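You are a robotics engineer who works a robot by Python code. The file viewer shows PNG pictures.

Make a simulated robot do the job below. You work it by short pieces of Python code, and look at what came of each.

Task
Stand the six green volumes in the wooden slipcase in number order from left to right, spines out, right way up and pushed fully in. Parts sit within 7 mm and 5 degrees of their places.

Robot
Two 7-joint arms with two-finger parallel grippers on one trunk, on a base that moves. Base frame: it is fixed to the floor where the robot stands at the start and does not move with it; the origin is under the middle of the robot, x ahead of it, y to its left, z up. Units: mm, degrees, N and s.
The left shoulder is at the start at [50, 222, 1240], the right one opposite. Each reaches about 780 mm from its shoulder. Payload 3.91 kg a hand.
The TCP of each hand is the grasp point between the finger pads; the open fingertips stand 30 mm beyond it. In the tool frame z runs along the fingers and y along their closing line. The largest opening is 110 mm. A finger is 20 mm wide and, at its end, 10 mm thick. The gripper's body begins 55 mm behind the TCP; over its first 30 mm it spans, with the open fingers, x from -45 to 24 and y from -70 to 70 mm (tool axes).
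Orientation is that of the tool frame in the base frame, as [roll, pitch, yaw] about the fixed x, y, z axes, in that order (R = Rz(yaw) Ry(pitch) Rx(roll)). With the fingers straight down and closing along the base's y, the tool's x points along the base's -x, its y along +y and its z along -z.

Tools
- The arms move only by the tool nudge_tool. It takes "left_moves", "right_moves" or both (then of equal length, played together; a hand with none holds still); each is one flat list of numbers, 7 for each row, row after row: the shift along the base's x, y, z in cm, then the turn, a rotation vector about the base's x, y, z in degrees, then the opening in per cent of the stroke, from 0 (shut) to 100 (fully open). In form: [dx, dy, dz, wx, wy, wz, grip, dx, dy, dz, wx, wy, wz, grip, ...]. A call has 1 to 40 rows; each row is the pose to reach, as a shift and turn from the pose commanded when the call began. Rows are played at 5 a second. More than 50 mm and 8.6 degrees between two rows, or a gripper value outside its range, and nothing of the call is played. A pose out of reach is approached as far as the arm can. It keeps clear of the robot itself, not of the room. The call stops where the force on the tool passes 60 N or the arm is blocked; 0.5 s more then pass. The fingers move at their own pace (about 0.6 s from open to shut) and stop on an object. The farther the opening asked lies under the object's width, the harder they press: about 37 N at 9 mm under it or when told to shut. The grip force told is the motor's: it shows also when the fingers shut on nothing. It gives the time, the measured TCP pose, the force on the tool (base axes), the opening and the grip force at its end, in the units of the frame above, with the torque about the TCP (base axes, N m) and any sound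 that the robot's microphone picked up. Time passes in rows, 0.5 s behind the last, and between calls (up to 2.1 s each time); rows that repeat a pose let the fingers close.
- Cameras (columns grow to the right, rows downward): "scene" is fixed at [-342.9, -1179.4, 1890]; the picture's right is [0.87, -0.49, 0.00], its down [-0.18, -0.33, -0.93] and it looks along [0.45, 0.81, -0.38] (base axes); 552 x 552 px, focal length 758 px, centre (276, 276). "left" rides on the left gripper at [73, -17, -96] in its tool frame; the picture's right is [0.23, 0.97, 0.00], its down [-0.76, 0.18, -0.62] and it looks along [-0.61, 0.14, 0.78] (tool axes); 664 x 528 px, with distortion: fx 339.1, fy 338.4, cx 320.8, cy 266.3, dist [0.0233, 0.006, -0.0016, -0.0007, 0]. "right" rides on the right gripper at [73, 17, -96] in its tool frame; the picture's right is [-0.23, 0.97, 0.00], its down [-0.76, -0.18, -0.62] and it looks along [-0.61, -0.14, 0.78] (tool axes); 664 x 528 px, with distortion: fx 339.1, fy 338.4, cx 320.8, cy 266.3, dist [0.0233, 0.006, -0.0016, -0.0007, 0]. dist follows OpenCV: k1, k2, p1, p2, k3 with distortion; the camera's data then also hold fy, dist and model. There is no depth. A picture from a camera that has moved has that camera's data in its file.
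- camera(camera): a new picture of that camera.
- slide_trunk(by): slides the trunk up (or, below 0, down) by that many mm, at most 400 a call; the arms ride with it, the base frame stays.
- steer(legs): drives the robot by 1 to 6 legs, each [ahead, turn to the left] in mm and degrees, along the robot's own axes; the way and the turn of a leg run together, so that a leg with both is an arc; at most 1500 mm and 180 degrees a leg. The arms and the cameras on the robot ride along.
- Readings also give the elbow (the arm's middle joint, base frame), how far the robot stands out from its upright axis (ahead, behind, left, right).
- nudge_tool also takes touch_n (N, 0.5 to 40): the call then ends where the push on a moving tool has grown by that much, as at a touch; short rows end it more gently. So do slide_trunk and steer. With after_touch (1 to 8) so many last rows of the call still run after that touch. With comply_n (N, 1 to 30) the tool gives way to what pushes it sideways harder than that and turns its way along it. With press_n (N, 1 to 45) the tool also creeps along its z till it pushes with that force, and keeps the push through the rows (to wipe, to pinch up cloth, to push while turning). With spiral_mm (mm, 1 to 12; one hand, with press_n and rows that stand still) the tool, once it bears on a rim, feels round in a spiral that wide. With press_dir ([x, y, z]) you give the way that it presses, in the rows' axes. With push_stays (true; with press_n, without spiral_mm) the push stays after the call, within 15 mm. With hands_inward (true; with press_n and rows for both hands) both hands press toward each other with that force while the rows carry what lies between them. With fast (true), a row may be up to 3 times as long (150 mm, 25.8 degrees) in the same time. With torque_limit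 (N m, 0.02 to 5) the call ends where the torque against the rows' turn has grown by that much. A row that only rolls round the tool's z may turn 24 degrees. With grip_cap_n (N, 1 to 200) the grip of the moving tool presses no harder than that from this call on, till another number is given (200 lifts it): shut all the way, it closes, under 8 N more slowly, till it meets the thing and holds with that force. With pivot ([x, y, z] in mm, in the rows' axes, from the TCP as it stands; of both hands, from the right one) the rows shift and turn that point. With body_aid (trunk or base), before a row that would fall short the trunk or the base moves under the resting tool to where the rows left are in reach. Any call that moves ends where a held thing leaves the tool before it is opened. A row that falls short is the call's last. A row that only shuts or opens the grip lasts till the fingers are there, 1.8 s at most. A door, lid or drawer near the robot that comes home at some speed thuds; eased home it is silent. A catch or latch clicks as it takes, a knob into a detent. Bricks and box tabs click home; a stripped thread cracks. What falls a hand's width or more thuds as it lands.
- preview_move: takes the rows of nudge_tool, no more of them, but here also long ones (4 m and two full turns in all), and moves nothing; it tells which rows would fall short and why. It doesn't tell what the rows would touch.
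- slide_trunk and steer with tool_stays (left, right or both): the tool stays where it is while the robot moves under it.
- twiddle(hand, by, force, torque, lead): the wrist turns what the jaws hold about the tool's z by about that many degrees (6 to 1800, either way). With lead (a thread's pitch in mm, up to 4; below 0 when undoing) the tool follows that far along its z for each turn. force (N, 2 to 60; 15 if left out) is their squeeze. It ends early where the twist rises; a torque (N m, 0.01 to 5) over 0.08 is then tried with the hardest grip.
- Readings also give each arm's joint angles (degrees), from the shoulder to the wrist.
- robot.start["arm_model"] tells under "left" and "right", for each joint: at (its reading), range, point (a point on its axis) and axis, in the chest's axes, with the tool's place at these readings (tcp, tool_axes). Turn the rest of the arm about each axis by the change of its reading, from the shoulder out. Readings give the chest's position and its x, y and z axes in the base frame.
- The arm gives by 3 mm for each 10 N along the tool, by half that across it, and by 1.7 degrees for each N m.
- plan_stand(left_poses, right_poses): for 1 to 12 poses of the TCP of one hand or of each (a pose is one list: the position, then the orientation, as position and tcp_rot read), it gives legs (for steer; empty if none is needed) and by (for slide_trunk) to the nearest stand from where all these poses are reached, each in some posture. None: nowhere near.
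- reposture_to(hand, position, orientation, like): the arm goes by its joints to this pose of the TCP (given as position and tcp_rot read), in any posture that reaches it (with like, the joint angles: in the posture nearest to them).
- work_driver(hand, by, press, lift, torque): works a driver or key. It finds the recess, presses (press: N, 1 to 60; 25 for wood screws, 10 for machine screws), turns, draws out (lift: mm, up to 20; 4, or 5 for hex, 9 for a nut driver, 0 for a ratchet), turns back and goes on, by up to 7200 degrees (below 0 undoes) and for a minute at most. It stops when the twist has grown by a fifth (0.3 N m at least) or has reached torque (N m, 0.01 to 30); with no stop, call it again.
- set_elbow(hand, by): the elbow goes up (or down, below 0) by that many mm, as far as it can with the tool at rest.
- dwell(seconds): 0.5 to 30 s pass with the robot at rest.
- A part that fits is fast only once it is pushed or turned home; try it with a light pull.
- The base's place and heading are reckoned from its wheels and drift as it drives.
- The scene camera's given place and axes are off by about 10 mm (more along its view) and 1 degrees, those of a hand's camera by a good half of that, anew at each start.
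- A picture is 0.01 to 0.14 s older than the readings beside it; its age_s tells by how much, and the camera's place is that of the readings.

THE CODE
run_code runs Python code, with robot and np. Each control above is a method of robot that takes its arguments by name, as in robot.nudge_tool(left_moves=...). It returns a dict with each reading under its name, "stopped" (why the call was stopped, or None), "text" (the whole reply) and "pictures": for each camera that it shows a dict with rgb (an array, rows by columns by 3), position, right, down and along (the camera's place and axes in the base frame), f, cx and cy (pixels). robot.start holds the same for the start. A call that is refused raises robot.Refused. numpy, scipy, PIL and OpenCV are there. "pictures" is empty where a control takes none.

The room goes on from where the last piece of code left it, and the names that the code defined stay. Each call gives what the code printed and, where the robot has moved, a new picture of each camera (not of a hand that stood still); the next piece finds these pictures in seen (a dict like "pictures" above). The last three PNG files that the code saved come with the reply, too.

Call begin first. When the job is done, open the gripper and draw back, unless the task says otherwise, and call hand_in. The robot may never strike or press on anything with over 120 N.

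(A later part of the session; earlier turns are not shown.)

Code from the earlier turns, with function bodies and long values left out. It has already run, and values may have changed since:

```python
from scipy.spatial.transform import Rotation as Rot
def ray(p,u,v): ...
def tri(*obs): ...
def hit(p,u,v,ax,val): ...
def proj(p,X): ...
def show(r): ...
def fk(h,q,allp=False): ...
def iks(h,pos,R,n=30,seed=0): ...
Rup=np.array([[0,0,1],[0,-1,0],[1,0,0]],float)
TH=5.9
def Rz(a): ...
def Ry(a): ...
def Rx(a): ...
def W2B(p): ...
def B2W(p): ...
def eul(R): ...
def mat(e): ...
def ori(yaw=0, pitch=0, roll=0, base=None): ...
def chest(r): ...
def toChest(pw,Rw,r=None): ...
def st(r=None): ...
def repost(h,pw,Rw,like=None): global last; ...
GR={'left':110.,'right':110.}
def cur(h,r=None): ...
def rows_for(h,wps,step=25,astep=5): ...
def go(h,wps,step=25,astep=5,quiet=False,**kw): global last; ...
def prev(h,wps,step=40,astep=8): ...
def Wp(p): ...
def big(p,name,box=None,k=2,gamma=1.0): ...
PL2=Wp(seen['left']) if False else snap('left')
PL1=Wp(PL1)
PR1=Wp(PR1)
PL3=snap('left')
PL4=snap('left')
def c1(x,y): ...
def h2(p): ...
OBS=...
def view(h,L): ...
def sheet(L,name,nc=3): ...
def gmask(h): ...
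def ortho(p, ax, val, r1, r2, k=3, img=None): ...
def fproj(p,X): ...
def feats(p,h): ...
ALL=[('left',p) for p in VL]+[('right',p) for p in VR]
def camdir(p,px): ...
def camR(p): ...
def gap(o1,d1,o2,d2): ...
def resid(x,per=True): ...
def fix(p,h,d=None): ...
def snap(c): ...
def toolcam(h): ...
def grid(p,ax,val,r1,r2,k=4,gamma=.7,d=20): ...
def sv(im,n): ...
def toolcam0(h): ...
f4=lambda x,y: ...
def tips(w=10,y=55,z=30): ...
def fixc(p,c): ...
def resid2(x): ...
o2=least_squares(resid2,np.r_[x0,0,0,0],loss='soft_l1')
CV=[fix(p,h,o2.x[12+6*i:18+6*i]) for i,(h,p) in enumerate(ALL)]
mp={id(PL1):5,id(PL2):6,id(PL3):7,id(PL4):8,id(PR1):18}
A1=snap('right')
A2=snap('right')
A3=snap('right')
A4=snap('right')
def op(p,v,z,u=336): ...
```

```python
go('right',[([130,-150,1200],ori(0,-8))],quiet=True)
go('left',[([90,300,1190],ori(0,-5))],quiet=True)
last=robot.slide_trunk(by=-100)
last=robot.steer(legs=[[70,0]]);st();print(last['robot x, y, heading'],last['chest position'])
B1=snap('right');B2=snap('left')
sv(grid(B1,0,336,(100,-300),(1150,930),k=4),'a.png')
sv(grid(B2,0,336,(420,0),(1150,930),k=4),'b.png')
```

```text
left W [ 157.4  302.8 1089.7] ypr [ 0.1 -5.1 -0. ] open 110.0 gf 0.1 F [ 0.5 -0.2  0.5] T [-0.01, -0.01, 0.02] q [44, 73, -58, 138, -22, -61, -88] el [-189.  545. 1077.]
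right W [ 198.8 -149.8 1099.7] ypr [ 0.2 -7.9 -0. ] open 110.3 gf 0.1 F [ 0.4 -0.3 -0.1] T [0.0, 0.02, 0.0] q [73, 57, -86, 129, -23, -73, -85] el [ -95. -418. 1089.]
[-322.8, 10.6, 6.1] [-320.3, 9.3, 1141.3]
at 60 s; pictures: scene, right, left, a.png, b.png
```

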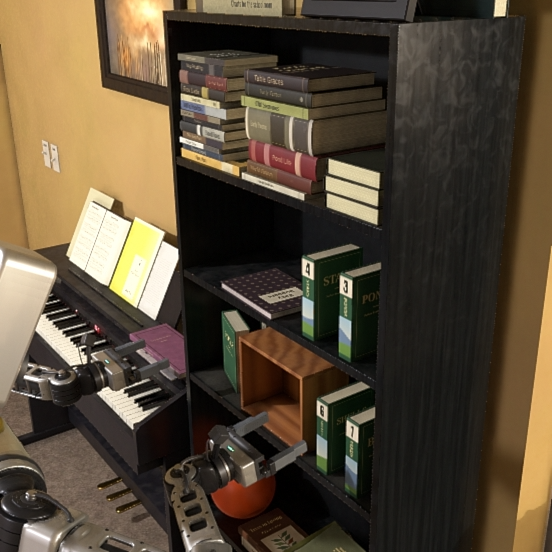

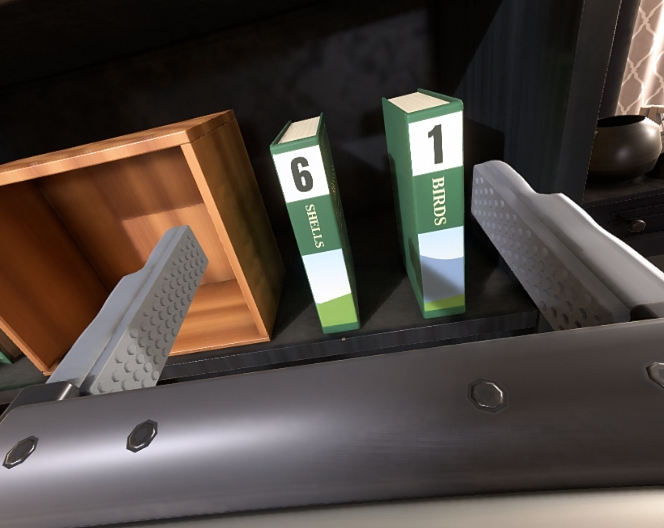

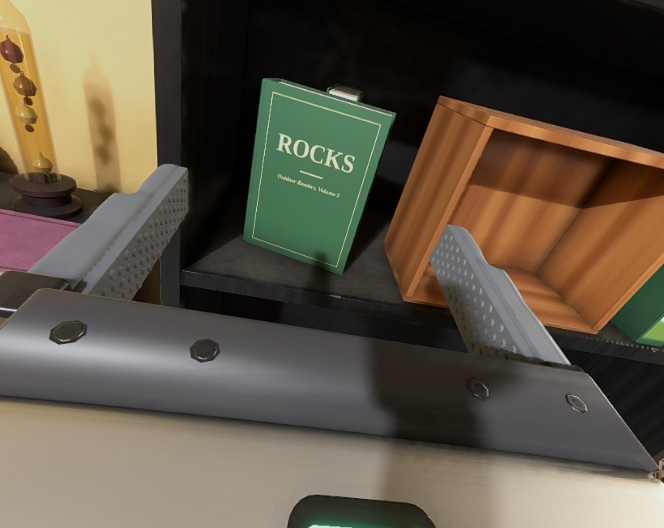

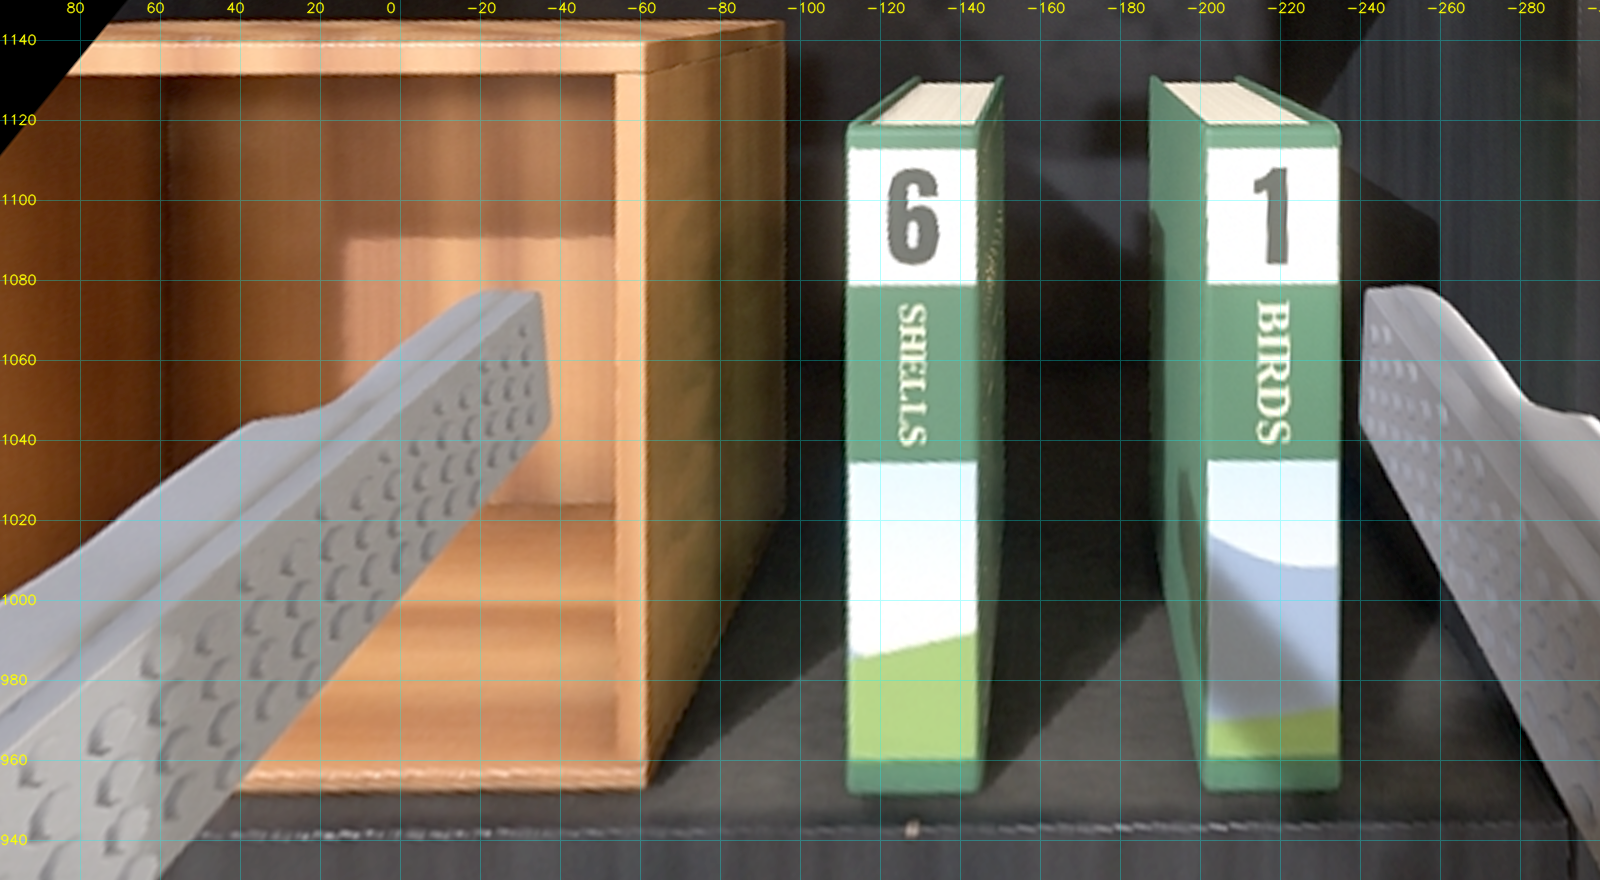

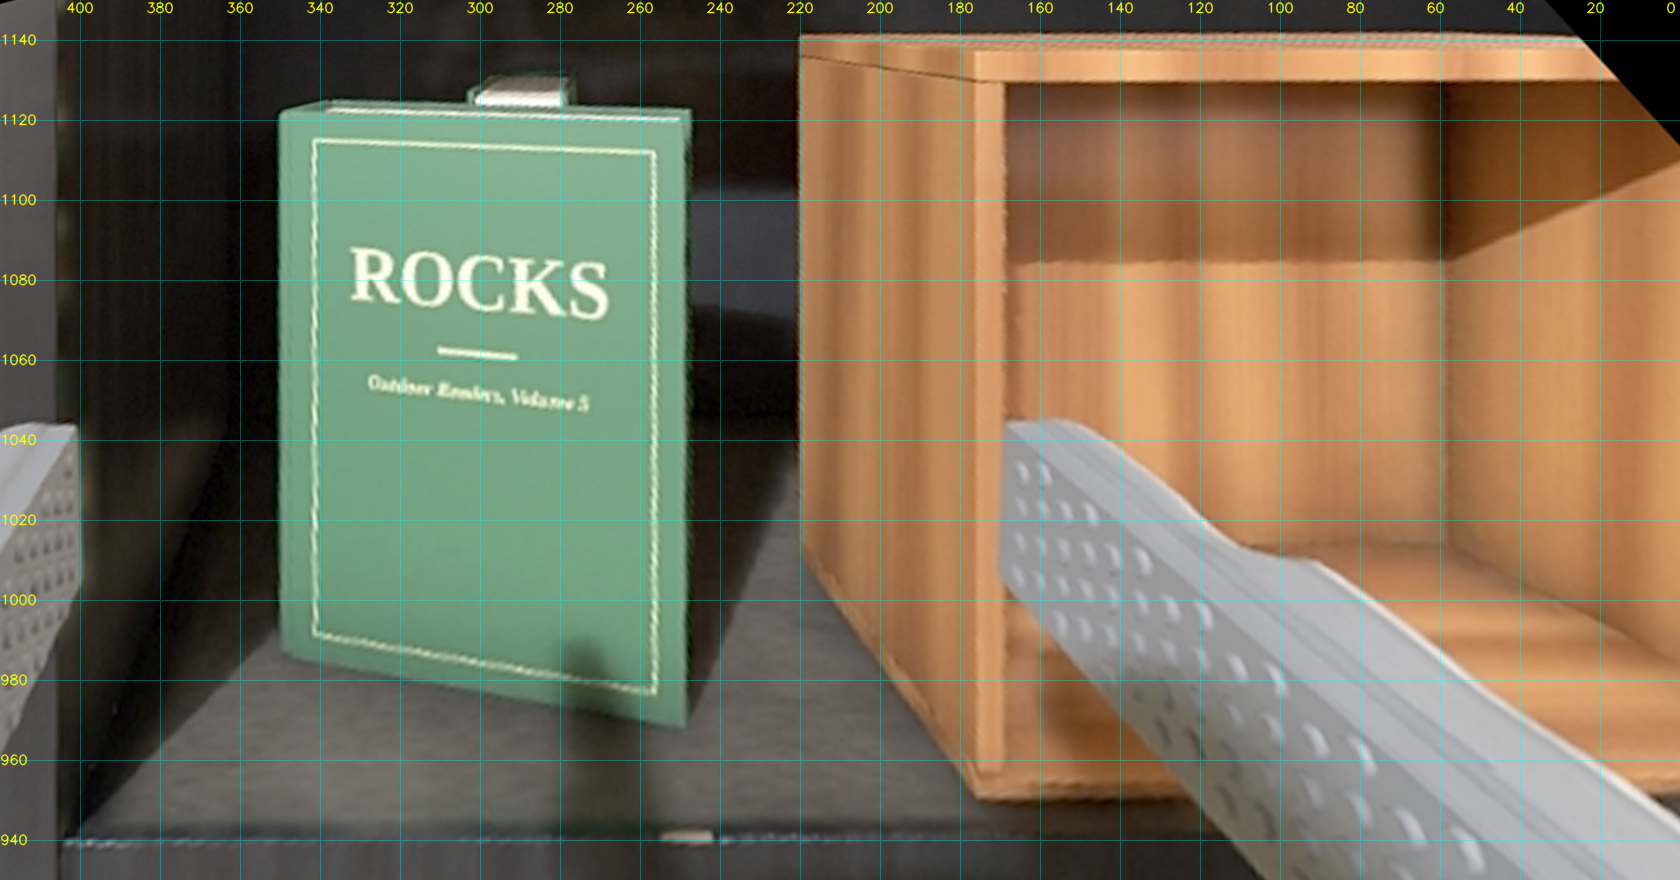

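```python
def goto(h,p,R,g=None,tol=0.8,n=2,**kw):
    go(h,[(p,R,g)],quiet=True,**kw)
    for i in range(n):
        if last['stopped']: break
        t,Rc=cur(h)
        if np.linalg.norm(t-p)<tol and np.degrees(np.linalg.norm(Rot.from_matrix(Rc@R.T).as_rotvec()))<.35: break
        go(h,[(p,R,g),(p,R,g)],quiet=True)
    st1(h)
def st1(h):
    r=last
    if r.get('stopped'): print('STOPPED',r['stopped'])
    Rw=Rz(-TH)@mat(r[h+'_tcp_rot']);e=Rot.from_matrix(Rw@Rup.T).as_euler('ZYX',degrees=True)
    print(h,'W',B2W(r[h+'_position']),'ypr',e,'open',r[h+'_opening'],'gf',r[h+'_grasp_force'],'F',B2W(r[h+'_wrist_force']),'T',np.round(B2W(r[h+'_torque']),2).tolist(),'q',np.round(r[h+'_joint angles']).astype(int).tolist())
    extra=[l for l in r['text'].split('\n') if not any(l.startswith(k) for k in('left_','right_','time_s','trunk tr','robot x','stands','chest','left joints','right joints'))]
    if extra: print(extra)
goto('right',[280,-218,1036],ori(.5,0),62)
p=snap('right');sv(grid(p,0,336,(-120,-300),(1120,930),k=5),'a.png')
```

```text
right W [ 281.2 -218.2 1036.4] ypr [ 0.6  0.  -0.3] open 62.1 gf 0.0 F [0.7 0.4 1. ] T [-0.01, -0.02, 0.0] q [71, 60, -86, 109, -21, -50, -78]
at 63 s; pictures: scene, right, a.png
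```

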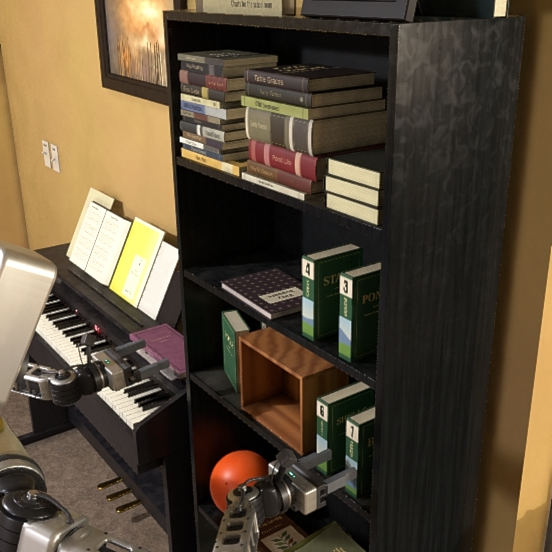

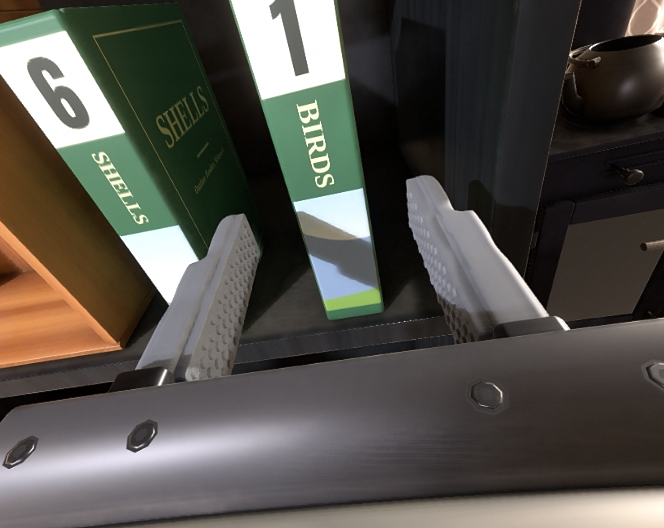

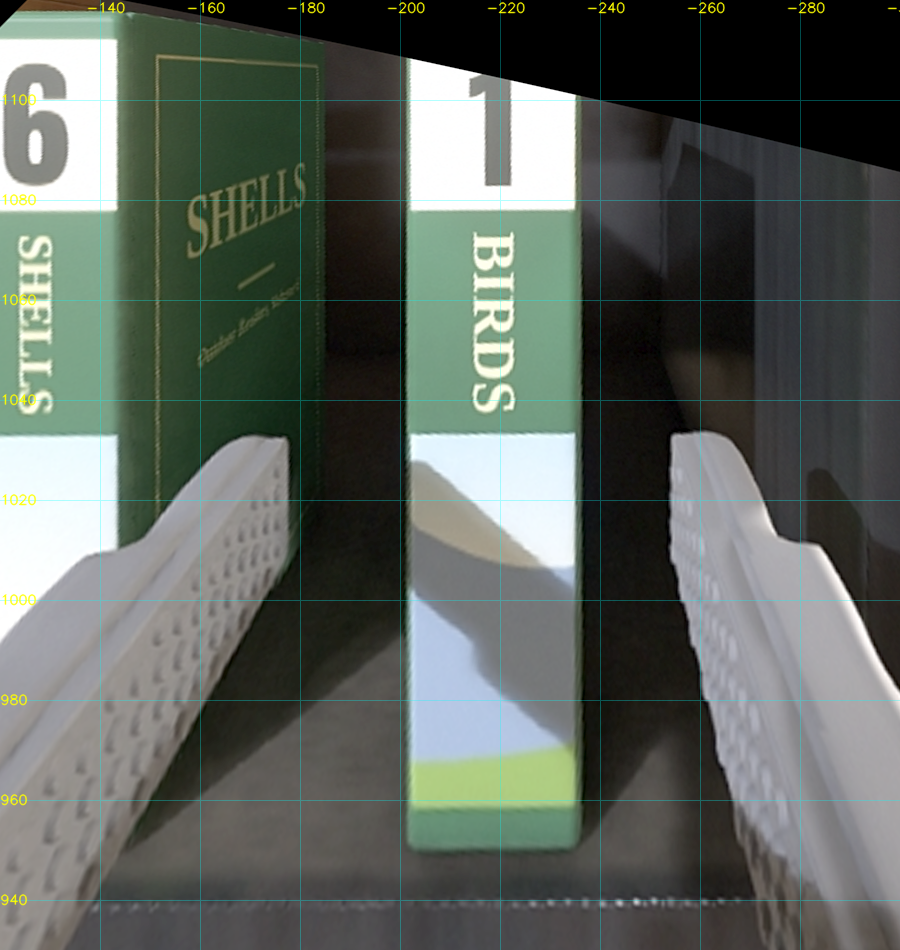

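```python
R0=ori(.5,0)
go('right',[([342,-218,1036],R0)],step=10,touch_n=4,quiet=True);st1('right')
if not last['stopped']:
    go('right',[(None,None,0)]*2,quiet=True);st1('right')
    G1=cur('right');pg=snap('right')
    go('right',[(G1[0]+[0,0,10],None)]*3,step=5,quiet=True);st1('right')
```

```text
right W [ 340.7 -217.  1036.8] ypr [0.6 0.4 0.2] open 62.1 gf 0.0 F [0.8 0.2 0. ] T [0.04, 0.01, -0.02] q [74, 51, -87, 93, -20, -43, -77]
right W [ 340.8 -217.3 1036.9] ypr [0.3 0.4 0.1] open 34.8 gf 36.9 F [-0.8 -0.9 -0.6] T [-0.01, -0.04, -0.01] q [74, 51, -87, 93, -20, -43, -77]
right W [ 340.5 -217.  1046.1] ypr [0.4 0.3 0.2] open 34.8 gf 36.9 F [ 0.4  0.3 -4.1] T [-0.02, 0.27, -0.01] q [75, 51, -87, 94, -18, -44, -79]
at 69 s; pictures: scene, right
```

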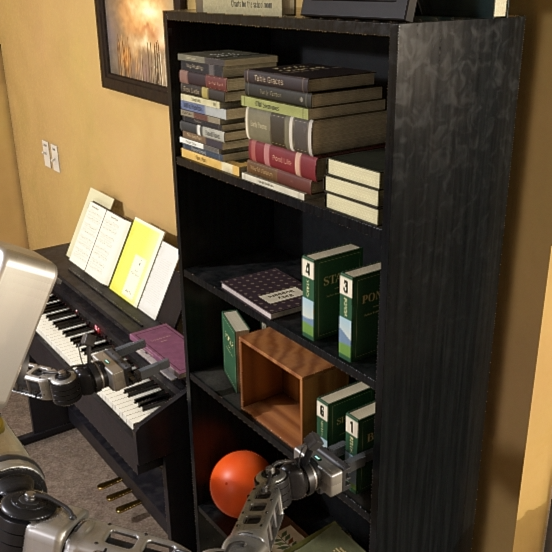

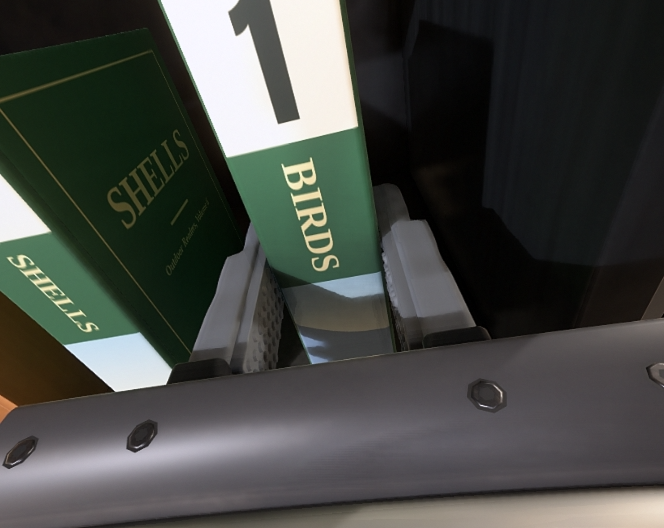

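```python
goto('left',[170,380,1080],ori(-35,-12),110)
go('right',[([185,-217,1047],R0)],step=20,quiet=True);st1('right')
goto('right',[195,147,1048],ori(0.2,0),step=25)
pl=snap('left');pr=snap('right');big(pl,'a.png',box=(100,0,664,360),k=3,gamma=.8)
sv(grid(pr,0,336,(260,-70),(1120,930),k=4),'b.png')
```

```text
left W [ 168.5  379.9 1080.4] ypr [-34.6 -12.2  -0. ] open 110.0 gf 0.0 F [0.3 0.2 0. ] T [-0.03, -0.01, 0.02] q [36, 89, -55, 109, -123, -33, 26]
right W [ 182.1 -217.4 1046.6] ypr [ 0.2 -0.3 -0. ] open 34.8 gf 36.5 F [ 0.3 -0.1 -4. ] T [-0.02, 0.26, 0.03] q [67, 72, -87, 131, -23, -61, -79]
right W [ 192.5  147.1 1048.8] ypr [0.3 0.2 0.1] open 34.8 gf 36.9 F [-0.1  0.4 -4.6] T [-0.01, 0.25, 0.0] q [70, -3, -89, 93, -20, -96, -93]
at 79 s; pictures: scene, right, left, a.png, b.png
```

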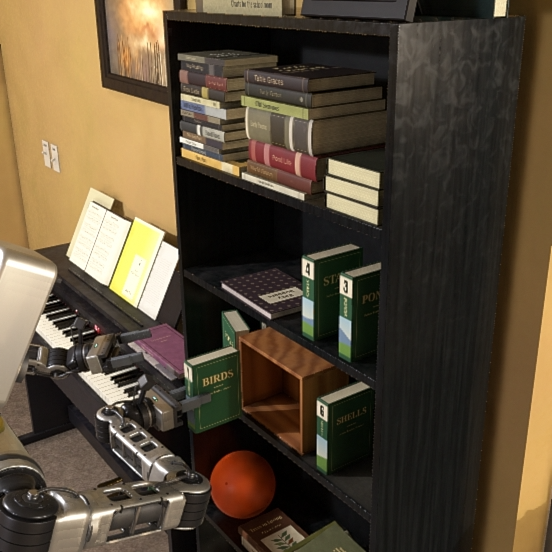

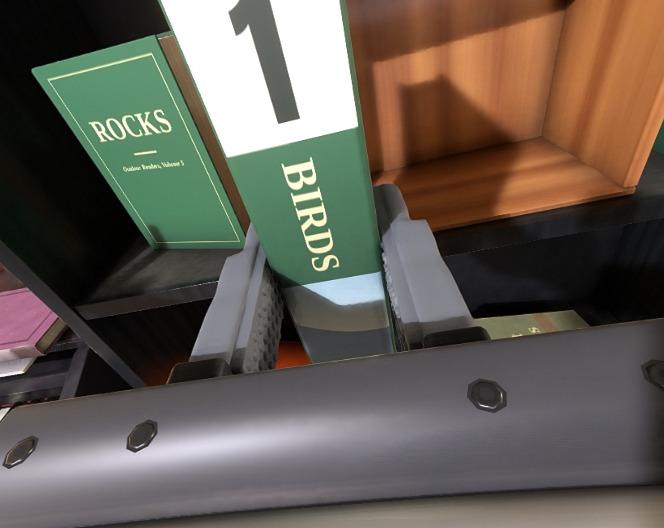

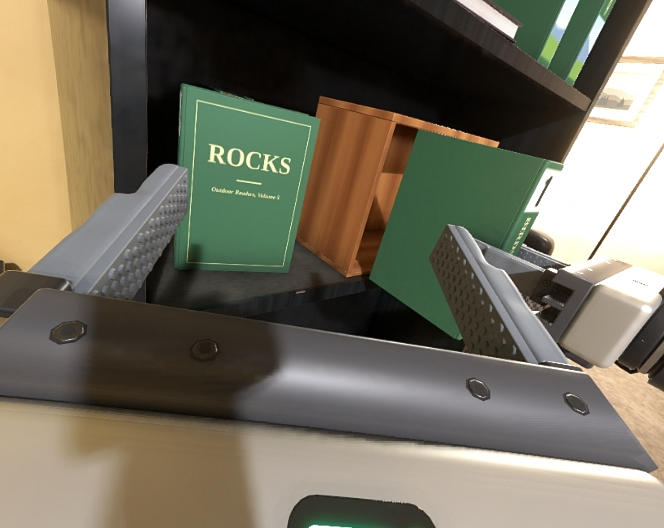

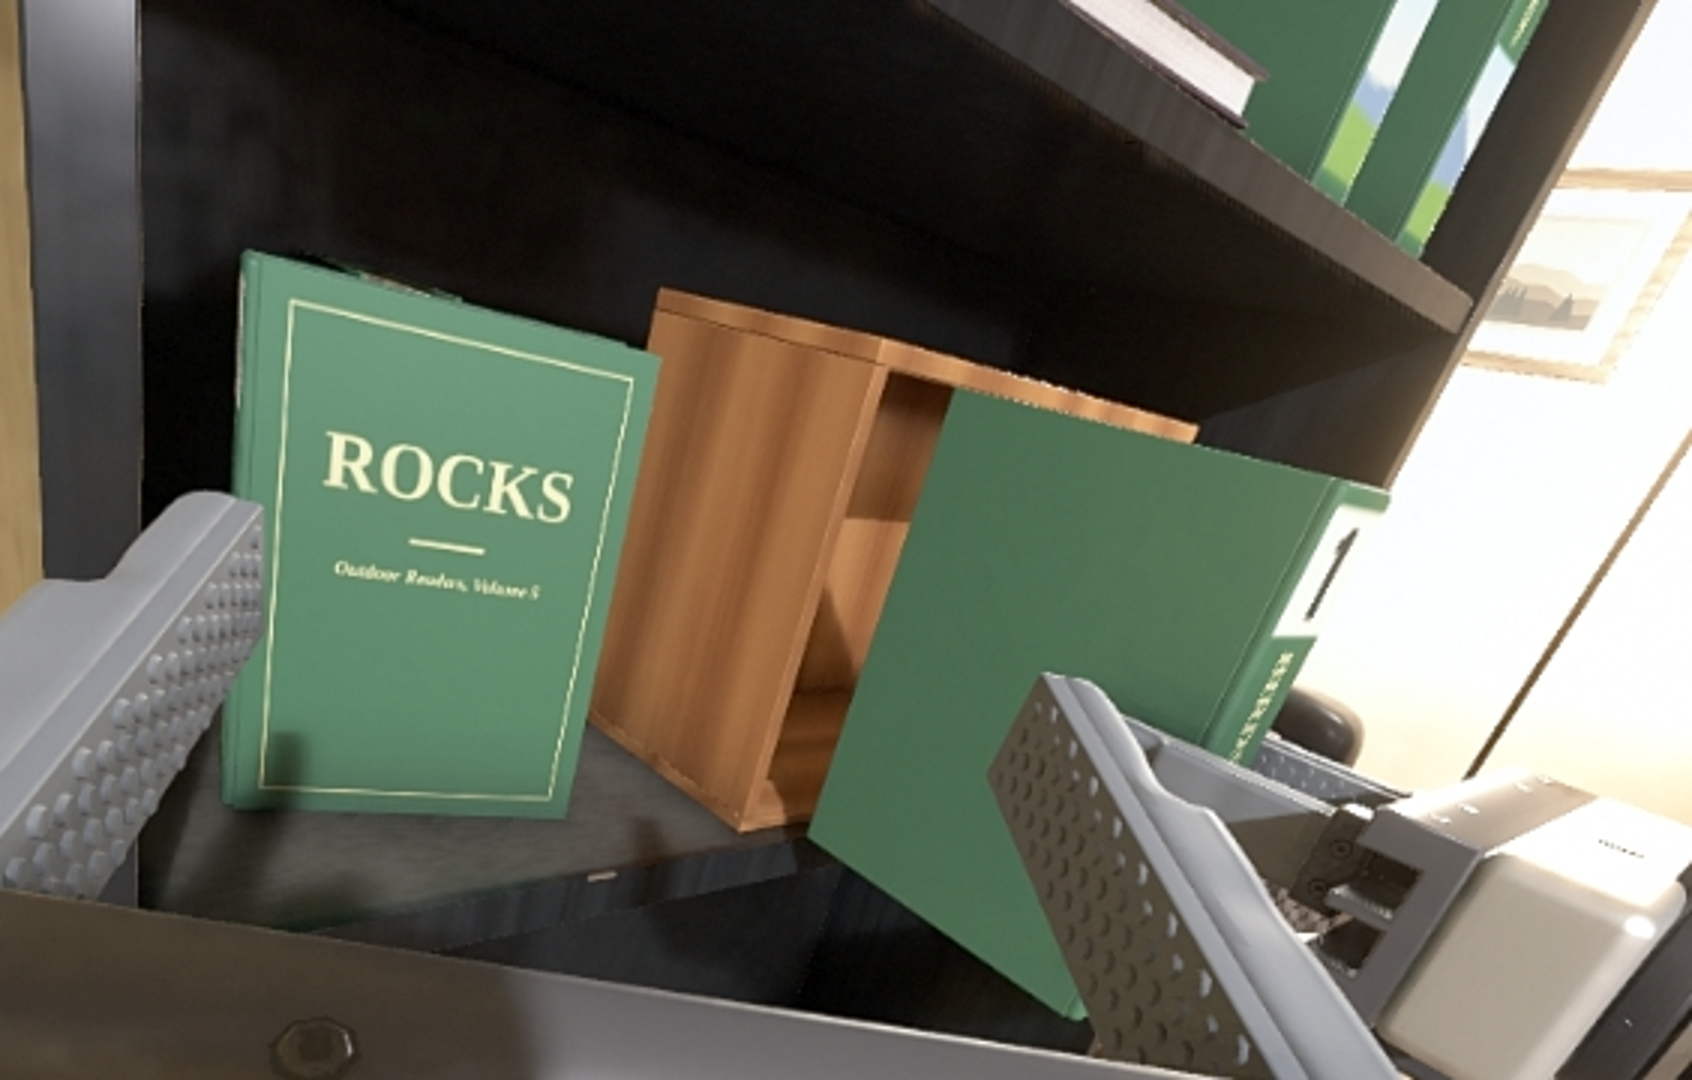

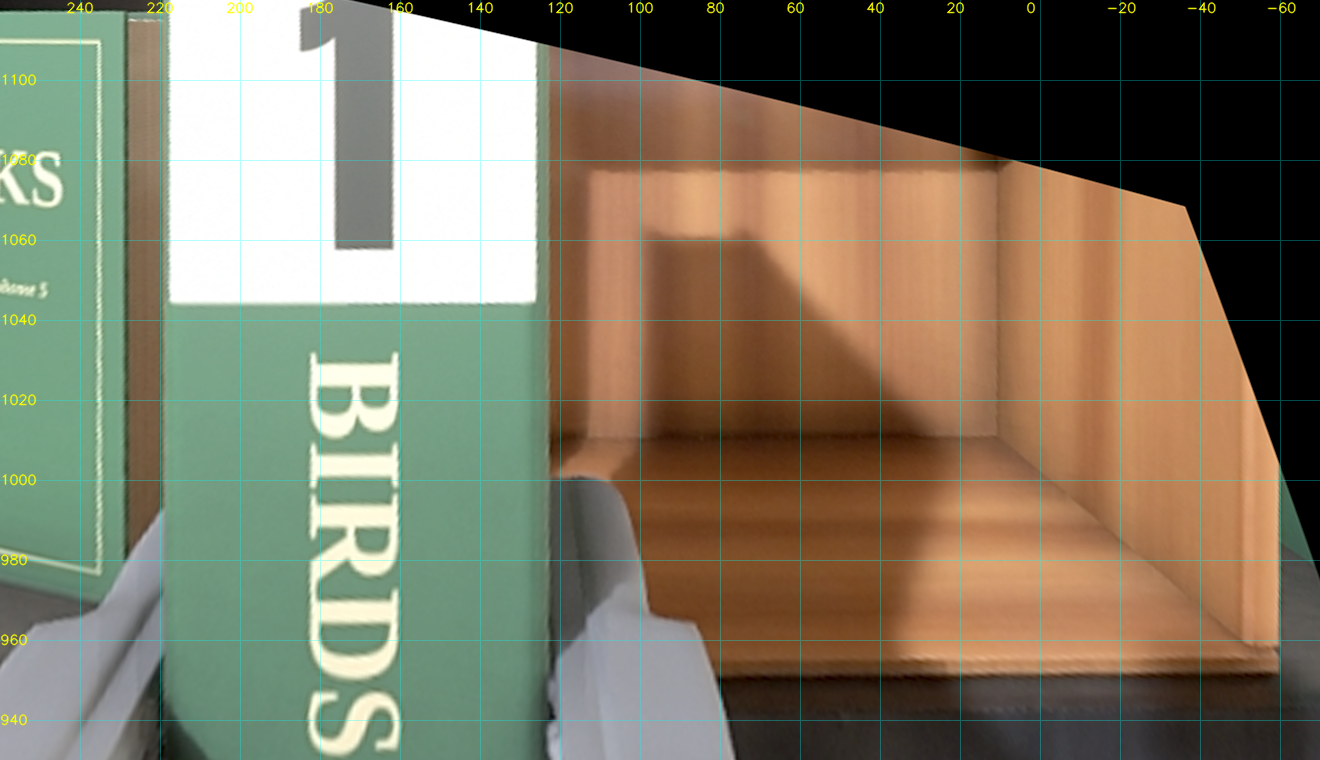

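```python
def c3k(p,x,y,x0=100,y0=0,k=3): return (p,x0+x/k-.5,y0+y/k-.5)
for nm,(x,y) in dict(top_fore=(955,387),bot_fore=(808,835),top_spine=(1338,478),bot_spine=(1068,1018)).items(): print(nm,hit(*c3k(pl,x,y),1,165))
print('case', hit(*c3k(pl,887,365),0,336),hit(*c3k(pl,738,831),0,336),hit(*c3k(pl,884,340),0,336))
R1=ori(0.2,0.2)
go('right',[([215,145,1047.5],R1)]*2,step=10,quiet=True);st1('right')
go('right',[([255,145,1047.5],R1)],step=4,touch_n=3,quiet=True);st1('right')
pl=snap('left');big(pl,'a.png',box=(100,0,664,360),k=3,gamma=.8)
```

```text
top_fore [ 310.8  165.  1128.7]
bot_fore [310.4 165.  963. ]
top_spine [ 192.8  165.  1129.1]
bot_spine [192.4 165.  962.8]
case [ 336.   170.6 1130.1] [336.  176.1 952.1] [ 336.   175.7 1136.9]
right W [ 216.2  144.7 1046.6] ypr [0.1 0.3 0.2] open 34.8 gf 37.2 F [-0.4  0.5 -5.1] T [-0.02, 0.22, -0.02] q [71, -3, -88, 89, -19, -91, -92]
right W [ 253.4  146.6 1046.9] ypr [ 0.  -0.1 -0.5] open 34.8 gf 36.3 F [-0.6  0.5 -4.5] T [-0.02, 0.23, -0.01] q [72, -4, -88, 81, -18, -84, -91]
at 83 s; pictures: scene, right, a.png
```

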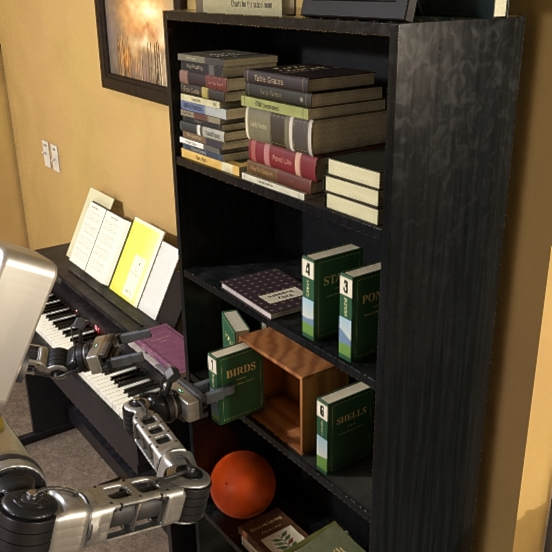

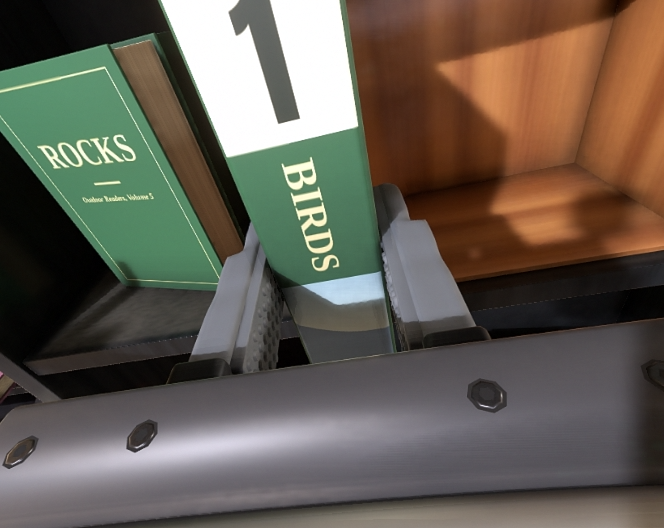

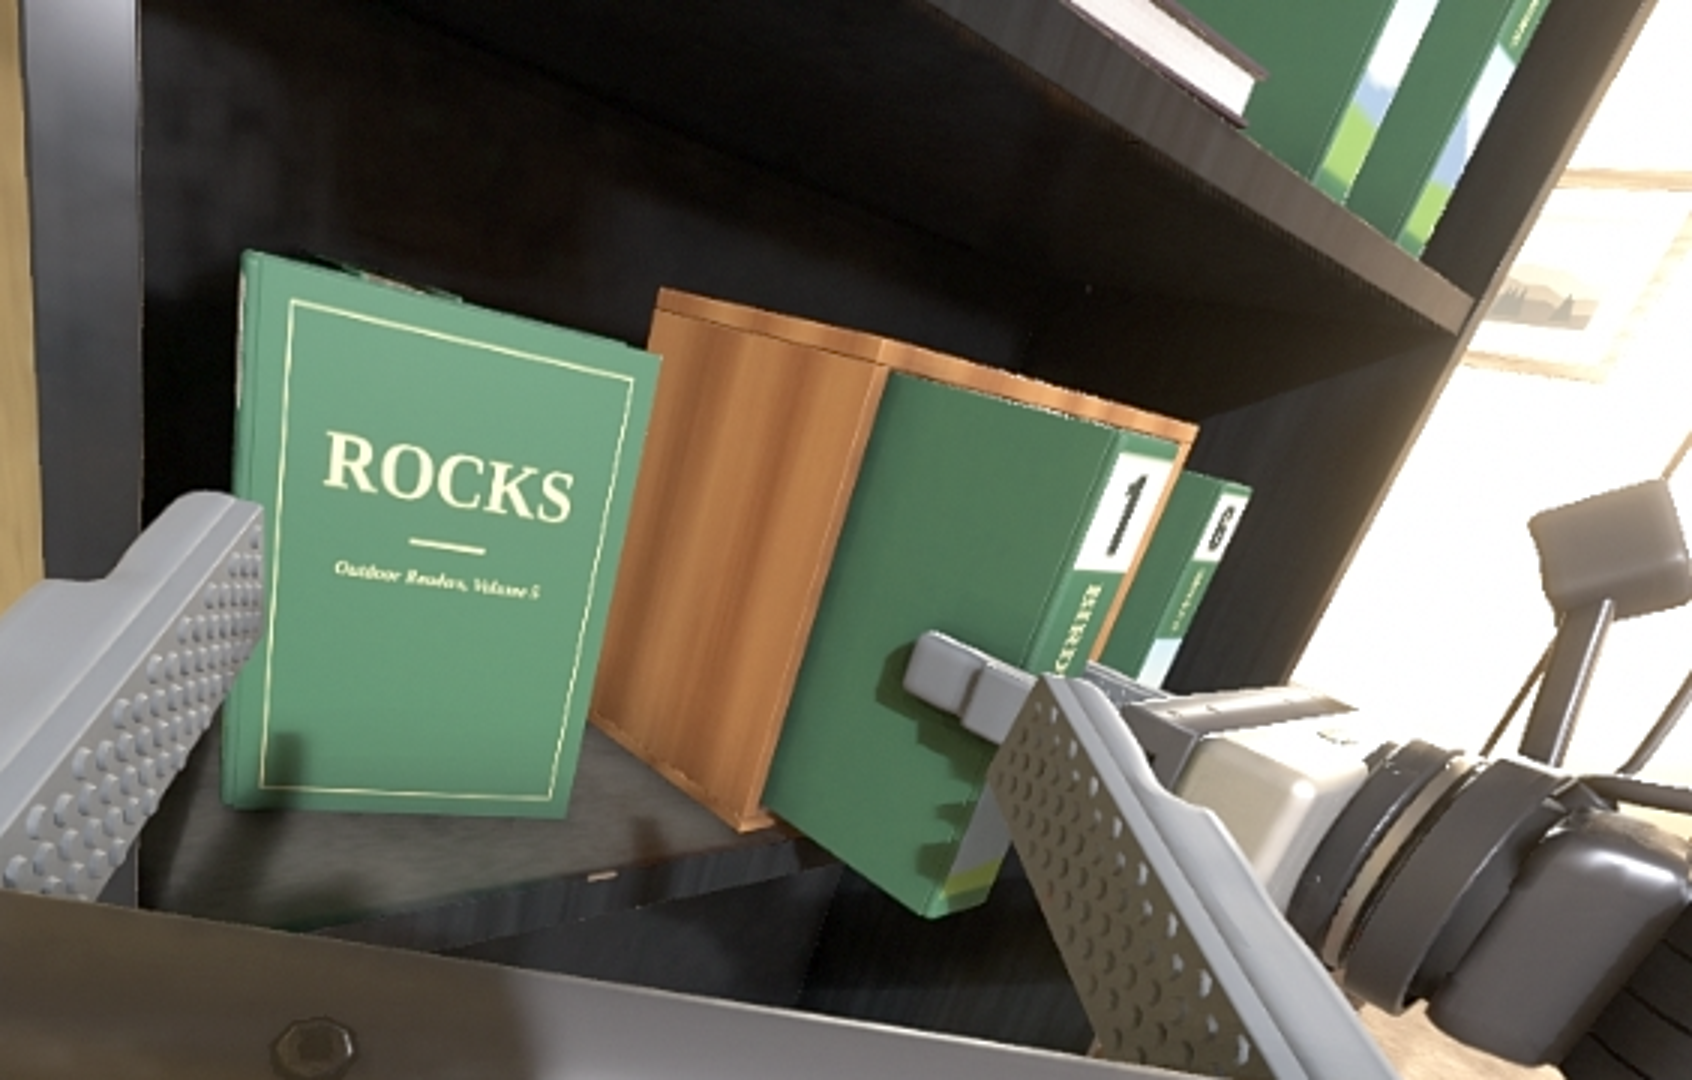

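```python
def rel(h,d=(0,0,0),w=(0,0,0),g=None,step=10,astep=4,hold=0,quiet=False,**kw):
    global last
    d=np.array(d,float);w=np.array(w,float);g=GR[h] if g is None else g
    n=max(1,int(np.ceil(np.linalg.norm(d)/step)),int(np.ceil(np.linalg.norm(w)/astep)))
    rows=[list(W2B(d*t)/10)+list(W2B(w*t))+[min(100,g/1.1)] for t in list(np.arange(1,n+1)/n)+[1]*hold]
    if 'pivot' in kw: kw['pivot']=W2B(kw['pivot']).tolist()
    last=robot.nudge_tool(**{h+'_moves':[float(x) for r_ in rows for x in r_]},**kw);GR[h]=g
    if not quiet: st1(h)
    return last
def force(h,t=1.0):
    global last
    last=robot.dwell(seconds=t)
    print('mean F',np.round(B2W(last[h+'_wrist_force']),2).tolist(),'T',np.round(B2W(last[h+'_torque']),3).tolist(),'at',cur(h)[0])
rel('right',(45,0,0),step=4,touch_n=3)
force('right')
for i in range(5):
    rel('right',(0,1,0),hold=3)
    if B2W(last['right_wrist_force'])[1]<-1: break
```

```text
right W [ 298.3  146.9 1047.5] ypr [ 0.2 -0.1 -0.4] open 34.8 gf 37.5 F [-0.6 -0.5 -4.5] T [-0.02, 0.35, 0.0] q [73, -6, -86, 69, -18, -75, -89]
mean F [-0.75, 0.48, -5.2] T [-0.005, 0.242, 0.03] at [ 298.8  147.  1047.3]
right W [ 297.9  147.9 1047.8] ypr [ 0.1 -0.1 -0.5] open 34.8 gf 37.3 F [ 0.   0.2 -5.3] T [-0.03, 0.23, 0.01] q [73, -6, -86, 68, -18, -75, -89]
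right W [ 298.5  147.4 1047.3] ypr [ 0.  -0.1 -0.6] open 34.8 gf 36.5 F [ 0.7 -0.8 -5.5] T [-0.03, 0.3, -0.03] q [73, -6, -86, 69, -18, -75, -89]
right W [ 299.1  147.6 1046.4] ypr [ 0.1 -0.1 -0.5] open 34.8 gf 37.5 F [ 0.1 -0.2 -4.9] T [0.04, 0.27, 0.04] q [73, -6, -86, 69, -18, -75, -89]
right W [ 299.2  149.4 1046.8] ypr [ 0.1 -0.1 -0.1] open 34.8 gf 36.9 F [ 0.6 -1.9 -4.5] T [0.16, 0.23, -0.08] q [73, -7, -86, 68, -18, -75, -89]
at 90 s; pictures: scene, right
```

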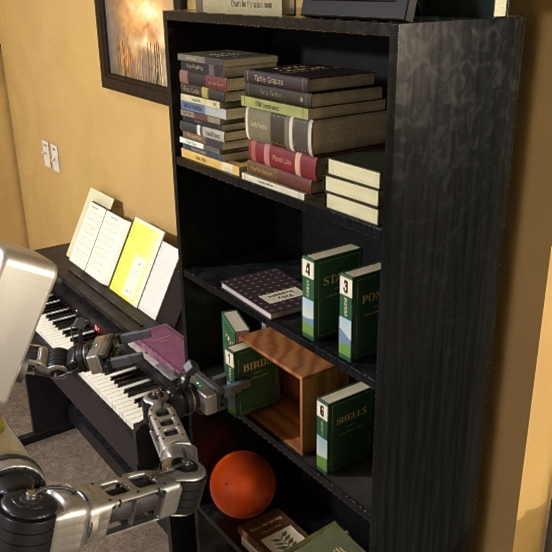

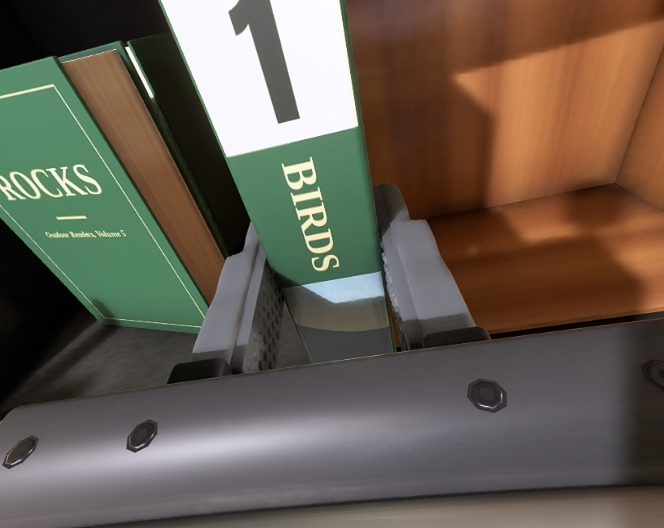

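```python
def setdown(h,n=8):
    for i in range(n):
        rel(h,(0,0,-1),hold=3)
        if B2W(last[h+'_wrist_force'])[2]>-2.5: return True
    return False
if setdown('right'):
    rel('right',g=50,hold=2)
    rel('right',(-70,0,0),step=10)
pl=snap('left');big(pl,'a.png',box=(100,0,664,360),k=3,gamma=.8)
```

```text
right W [ 298.4  150.5 1045.7] ypr [-0.1 -0.2 -0. ] open 34.8 gf 36.6 F [-0.3 -2.3 -3.6] T [0.22, 0.21, -0.09] q [73, -7, -86, 68, -18, -75, -89]
right W [ 298.4  150.2 1045.3] ypr [ 0.  -0.2 -0.2] open 34.8 gf 37.0 F [-0.4 -1.4 -4.2] T [0.15, 0.2, -0.03] q [73, -7, -86, 68, -18, -75, -89]
right W [ 298.6  148.8 1043.9] ypr [ 0.1 -0.2 -0.4] open 34.8 gf 36.9 F [ 0.  -0.8 -5.6] T [0.09, 0.24, -0.02] q [73, -7, -87, 68, -18, -74, -89]
right W [ 298.4  148.9 1043.6] ypr [ 0.  -0.1 -0.3] open 34.8 gf 36.7 F [ 0.4 -0.5 -3.8] T [0.14, 0.28, -0.01] q [73, -7, -87, 68, -18, -75, -89]
right W [ 298.6  149.6 1042.7] ypr [ 0.1 -0.3 -0.2] open 34.8 gf 37.2 F [-0.5 -0.8 -0.7] T [0.13, 0.19, -0.06] q [73, -7, -87, 68, -18, -74, -88]
right W [ 297.7  148.1 1042.1] ypr [ 0.1 -0.3 -0.2] open 50.0 gf 0.1 F [-0.2 -0.7 -0.3] T [0.01, 0.02, -0.01] q [73, -7, -87, 68, -19, -74, -88]
right W [ 228.7  151.5 1043.1] ypr [ 0.1 -0.2 -0.2] open 50.0 gf 0.0 F [-0.4  0.9  1.2] T [-0.01, -0.03, -0.03] q [70, -4, -88, 85, -20, -88, -92]
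at 98 s; pictures: scene, right, a.png
```

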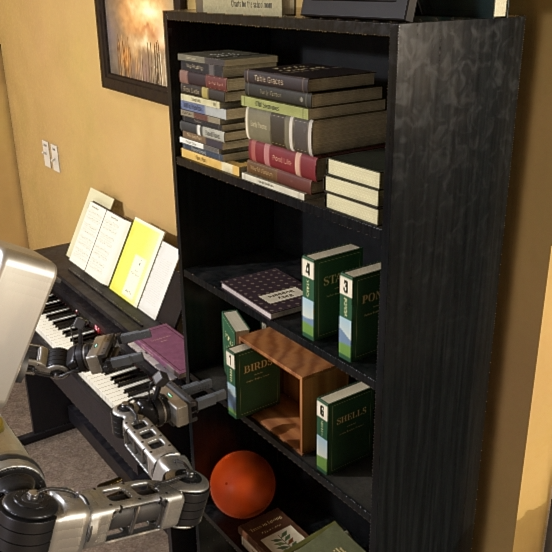

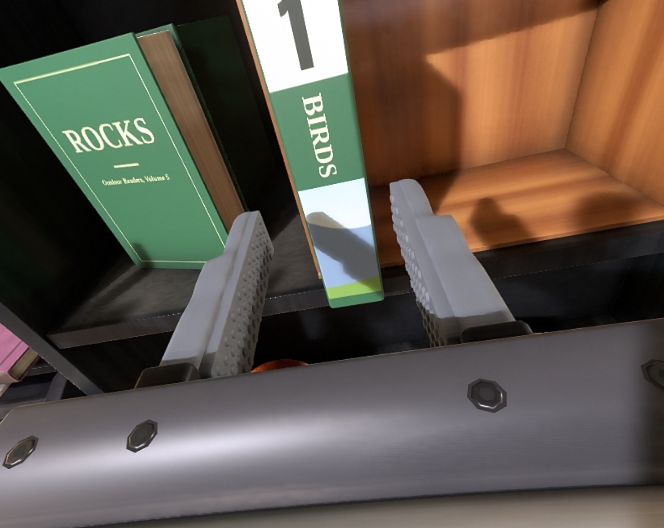

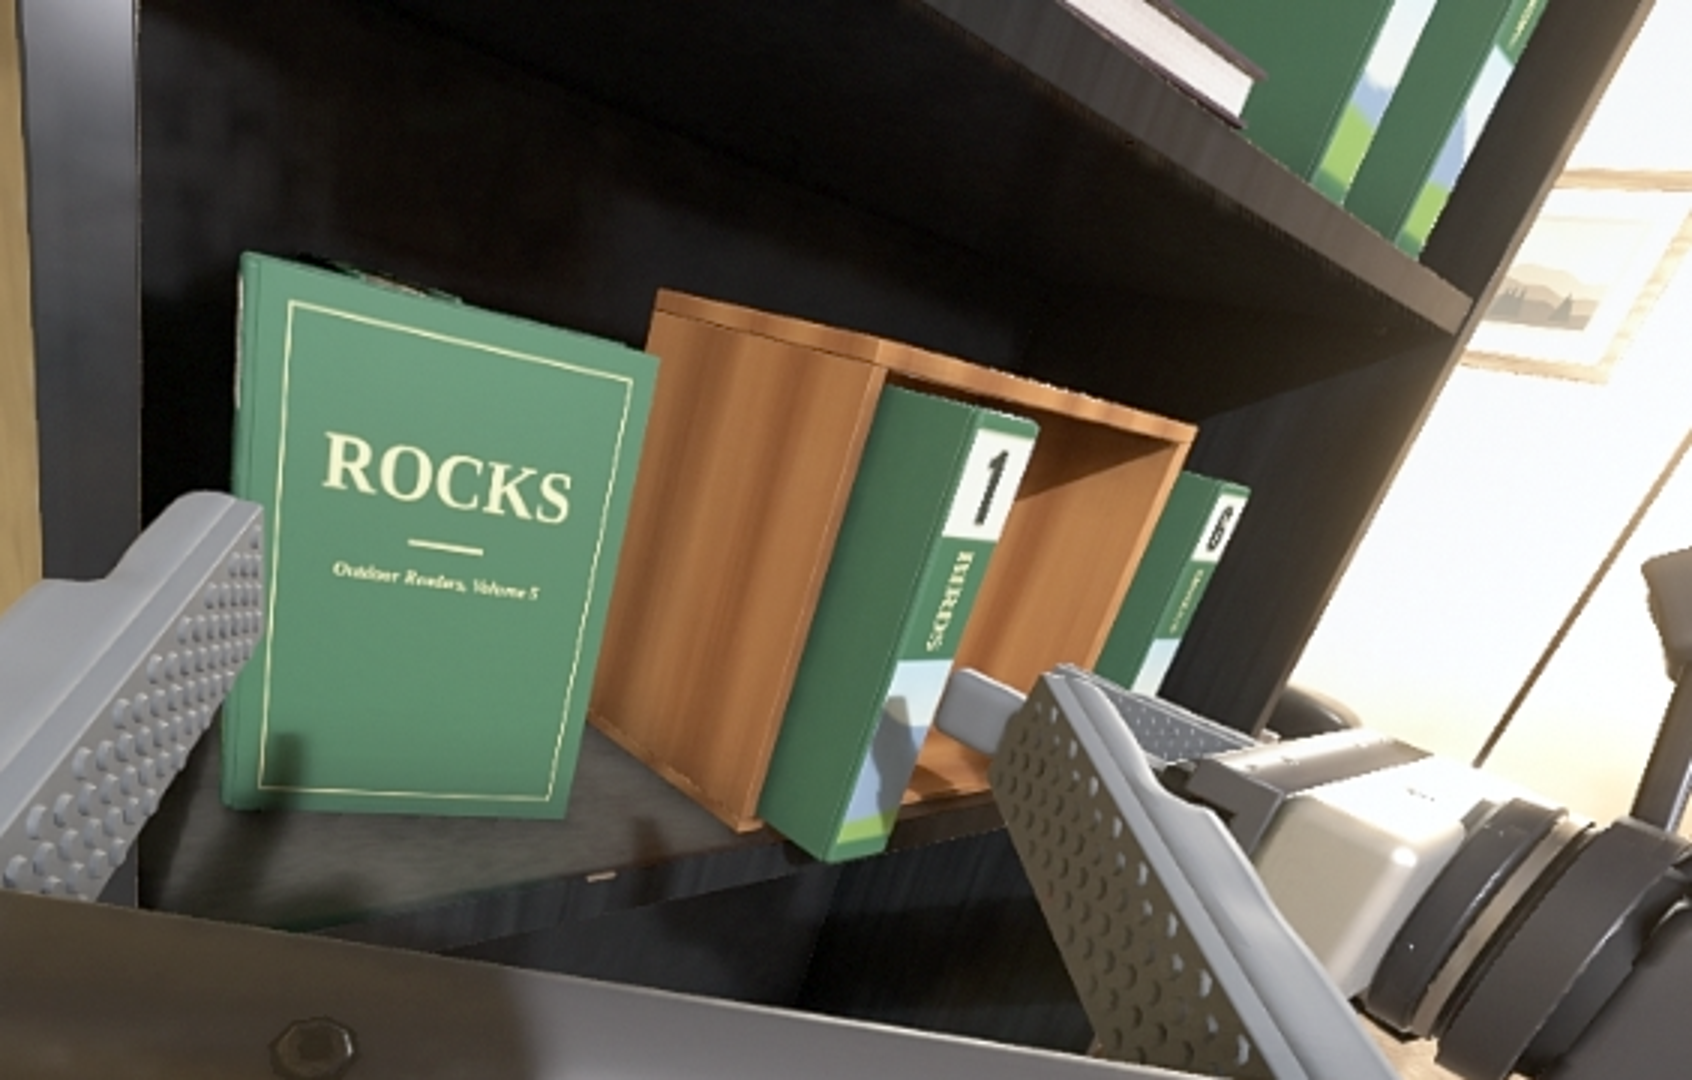

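```python
goto('right',[250,148,1015],ori(0.2,0),0,n=0)
rel('right',(40,0,0),step=4,touch_n=6,hold=0)
if not last['stopped']:
    rel('right',(20,0,0),step=1.5,touch_n=5)
print(last['text'][:300])
pl=snap('left');big(pl,'a.png',box=(100,0,664,360),k=3,gamma=.8)
```

```text
right W [ 250.6  147.  1014.2] ypr [ 0.2  0.2 -0.3] open 0.3 gf 18.1 F [0.5 0.  0.5] T [0.0, 0.02, 0.02] q [68, -4, -89, 79, -22, -83, -88]
right W [ 290.9  146.5 1014.4] ypr [ 0.4  0.1 -0.2] open 0.3 gf 18.3 F [-0.7 -0.6 -0.2] T [0.03, -0.01, -0.04] q [71, -6, -89, 69, -20, -75, -86]
STOPPED stopped in row 9 (right hand): the force on the tool changed by as much as was asked; the commanded pose now lies on the row's line, as far along as the tool got
right W [ 297.9  146.1 1015. ] ypr [ 0.5  0.2 -0.2] open 0.3 gf 18.0 F [ 0.3 -0.4 -1. ] T [0.0, 0.01, 0.0] q [71, -6, -89, 67, -20, -74, -86]
["stopped in row 9 (right hand): the force on the tool changed by as much as was asked; the commanded pose now lies on the row's line, as far along as the tool got"]
time_s: 103.8
left_position: [128.2, 395.3, 1080.9]
left_tcp_rot: [-0.1, -77.7, 151.1]
left_wrist_force: [0.7, 0.6, 0.0]
left_torque: [0.01, -0.04, -0.03]
left_opening: 110.0
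left_grasp_force: 0.1
left_joint angles: [35.9, 88.9, -54.7, 108.7, -123.5, -33.0, 25.7]
left_elbow: [-302.8, 535.4, 1131.2]
at 104 s; pictures: scene, right, a.png
```

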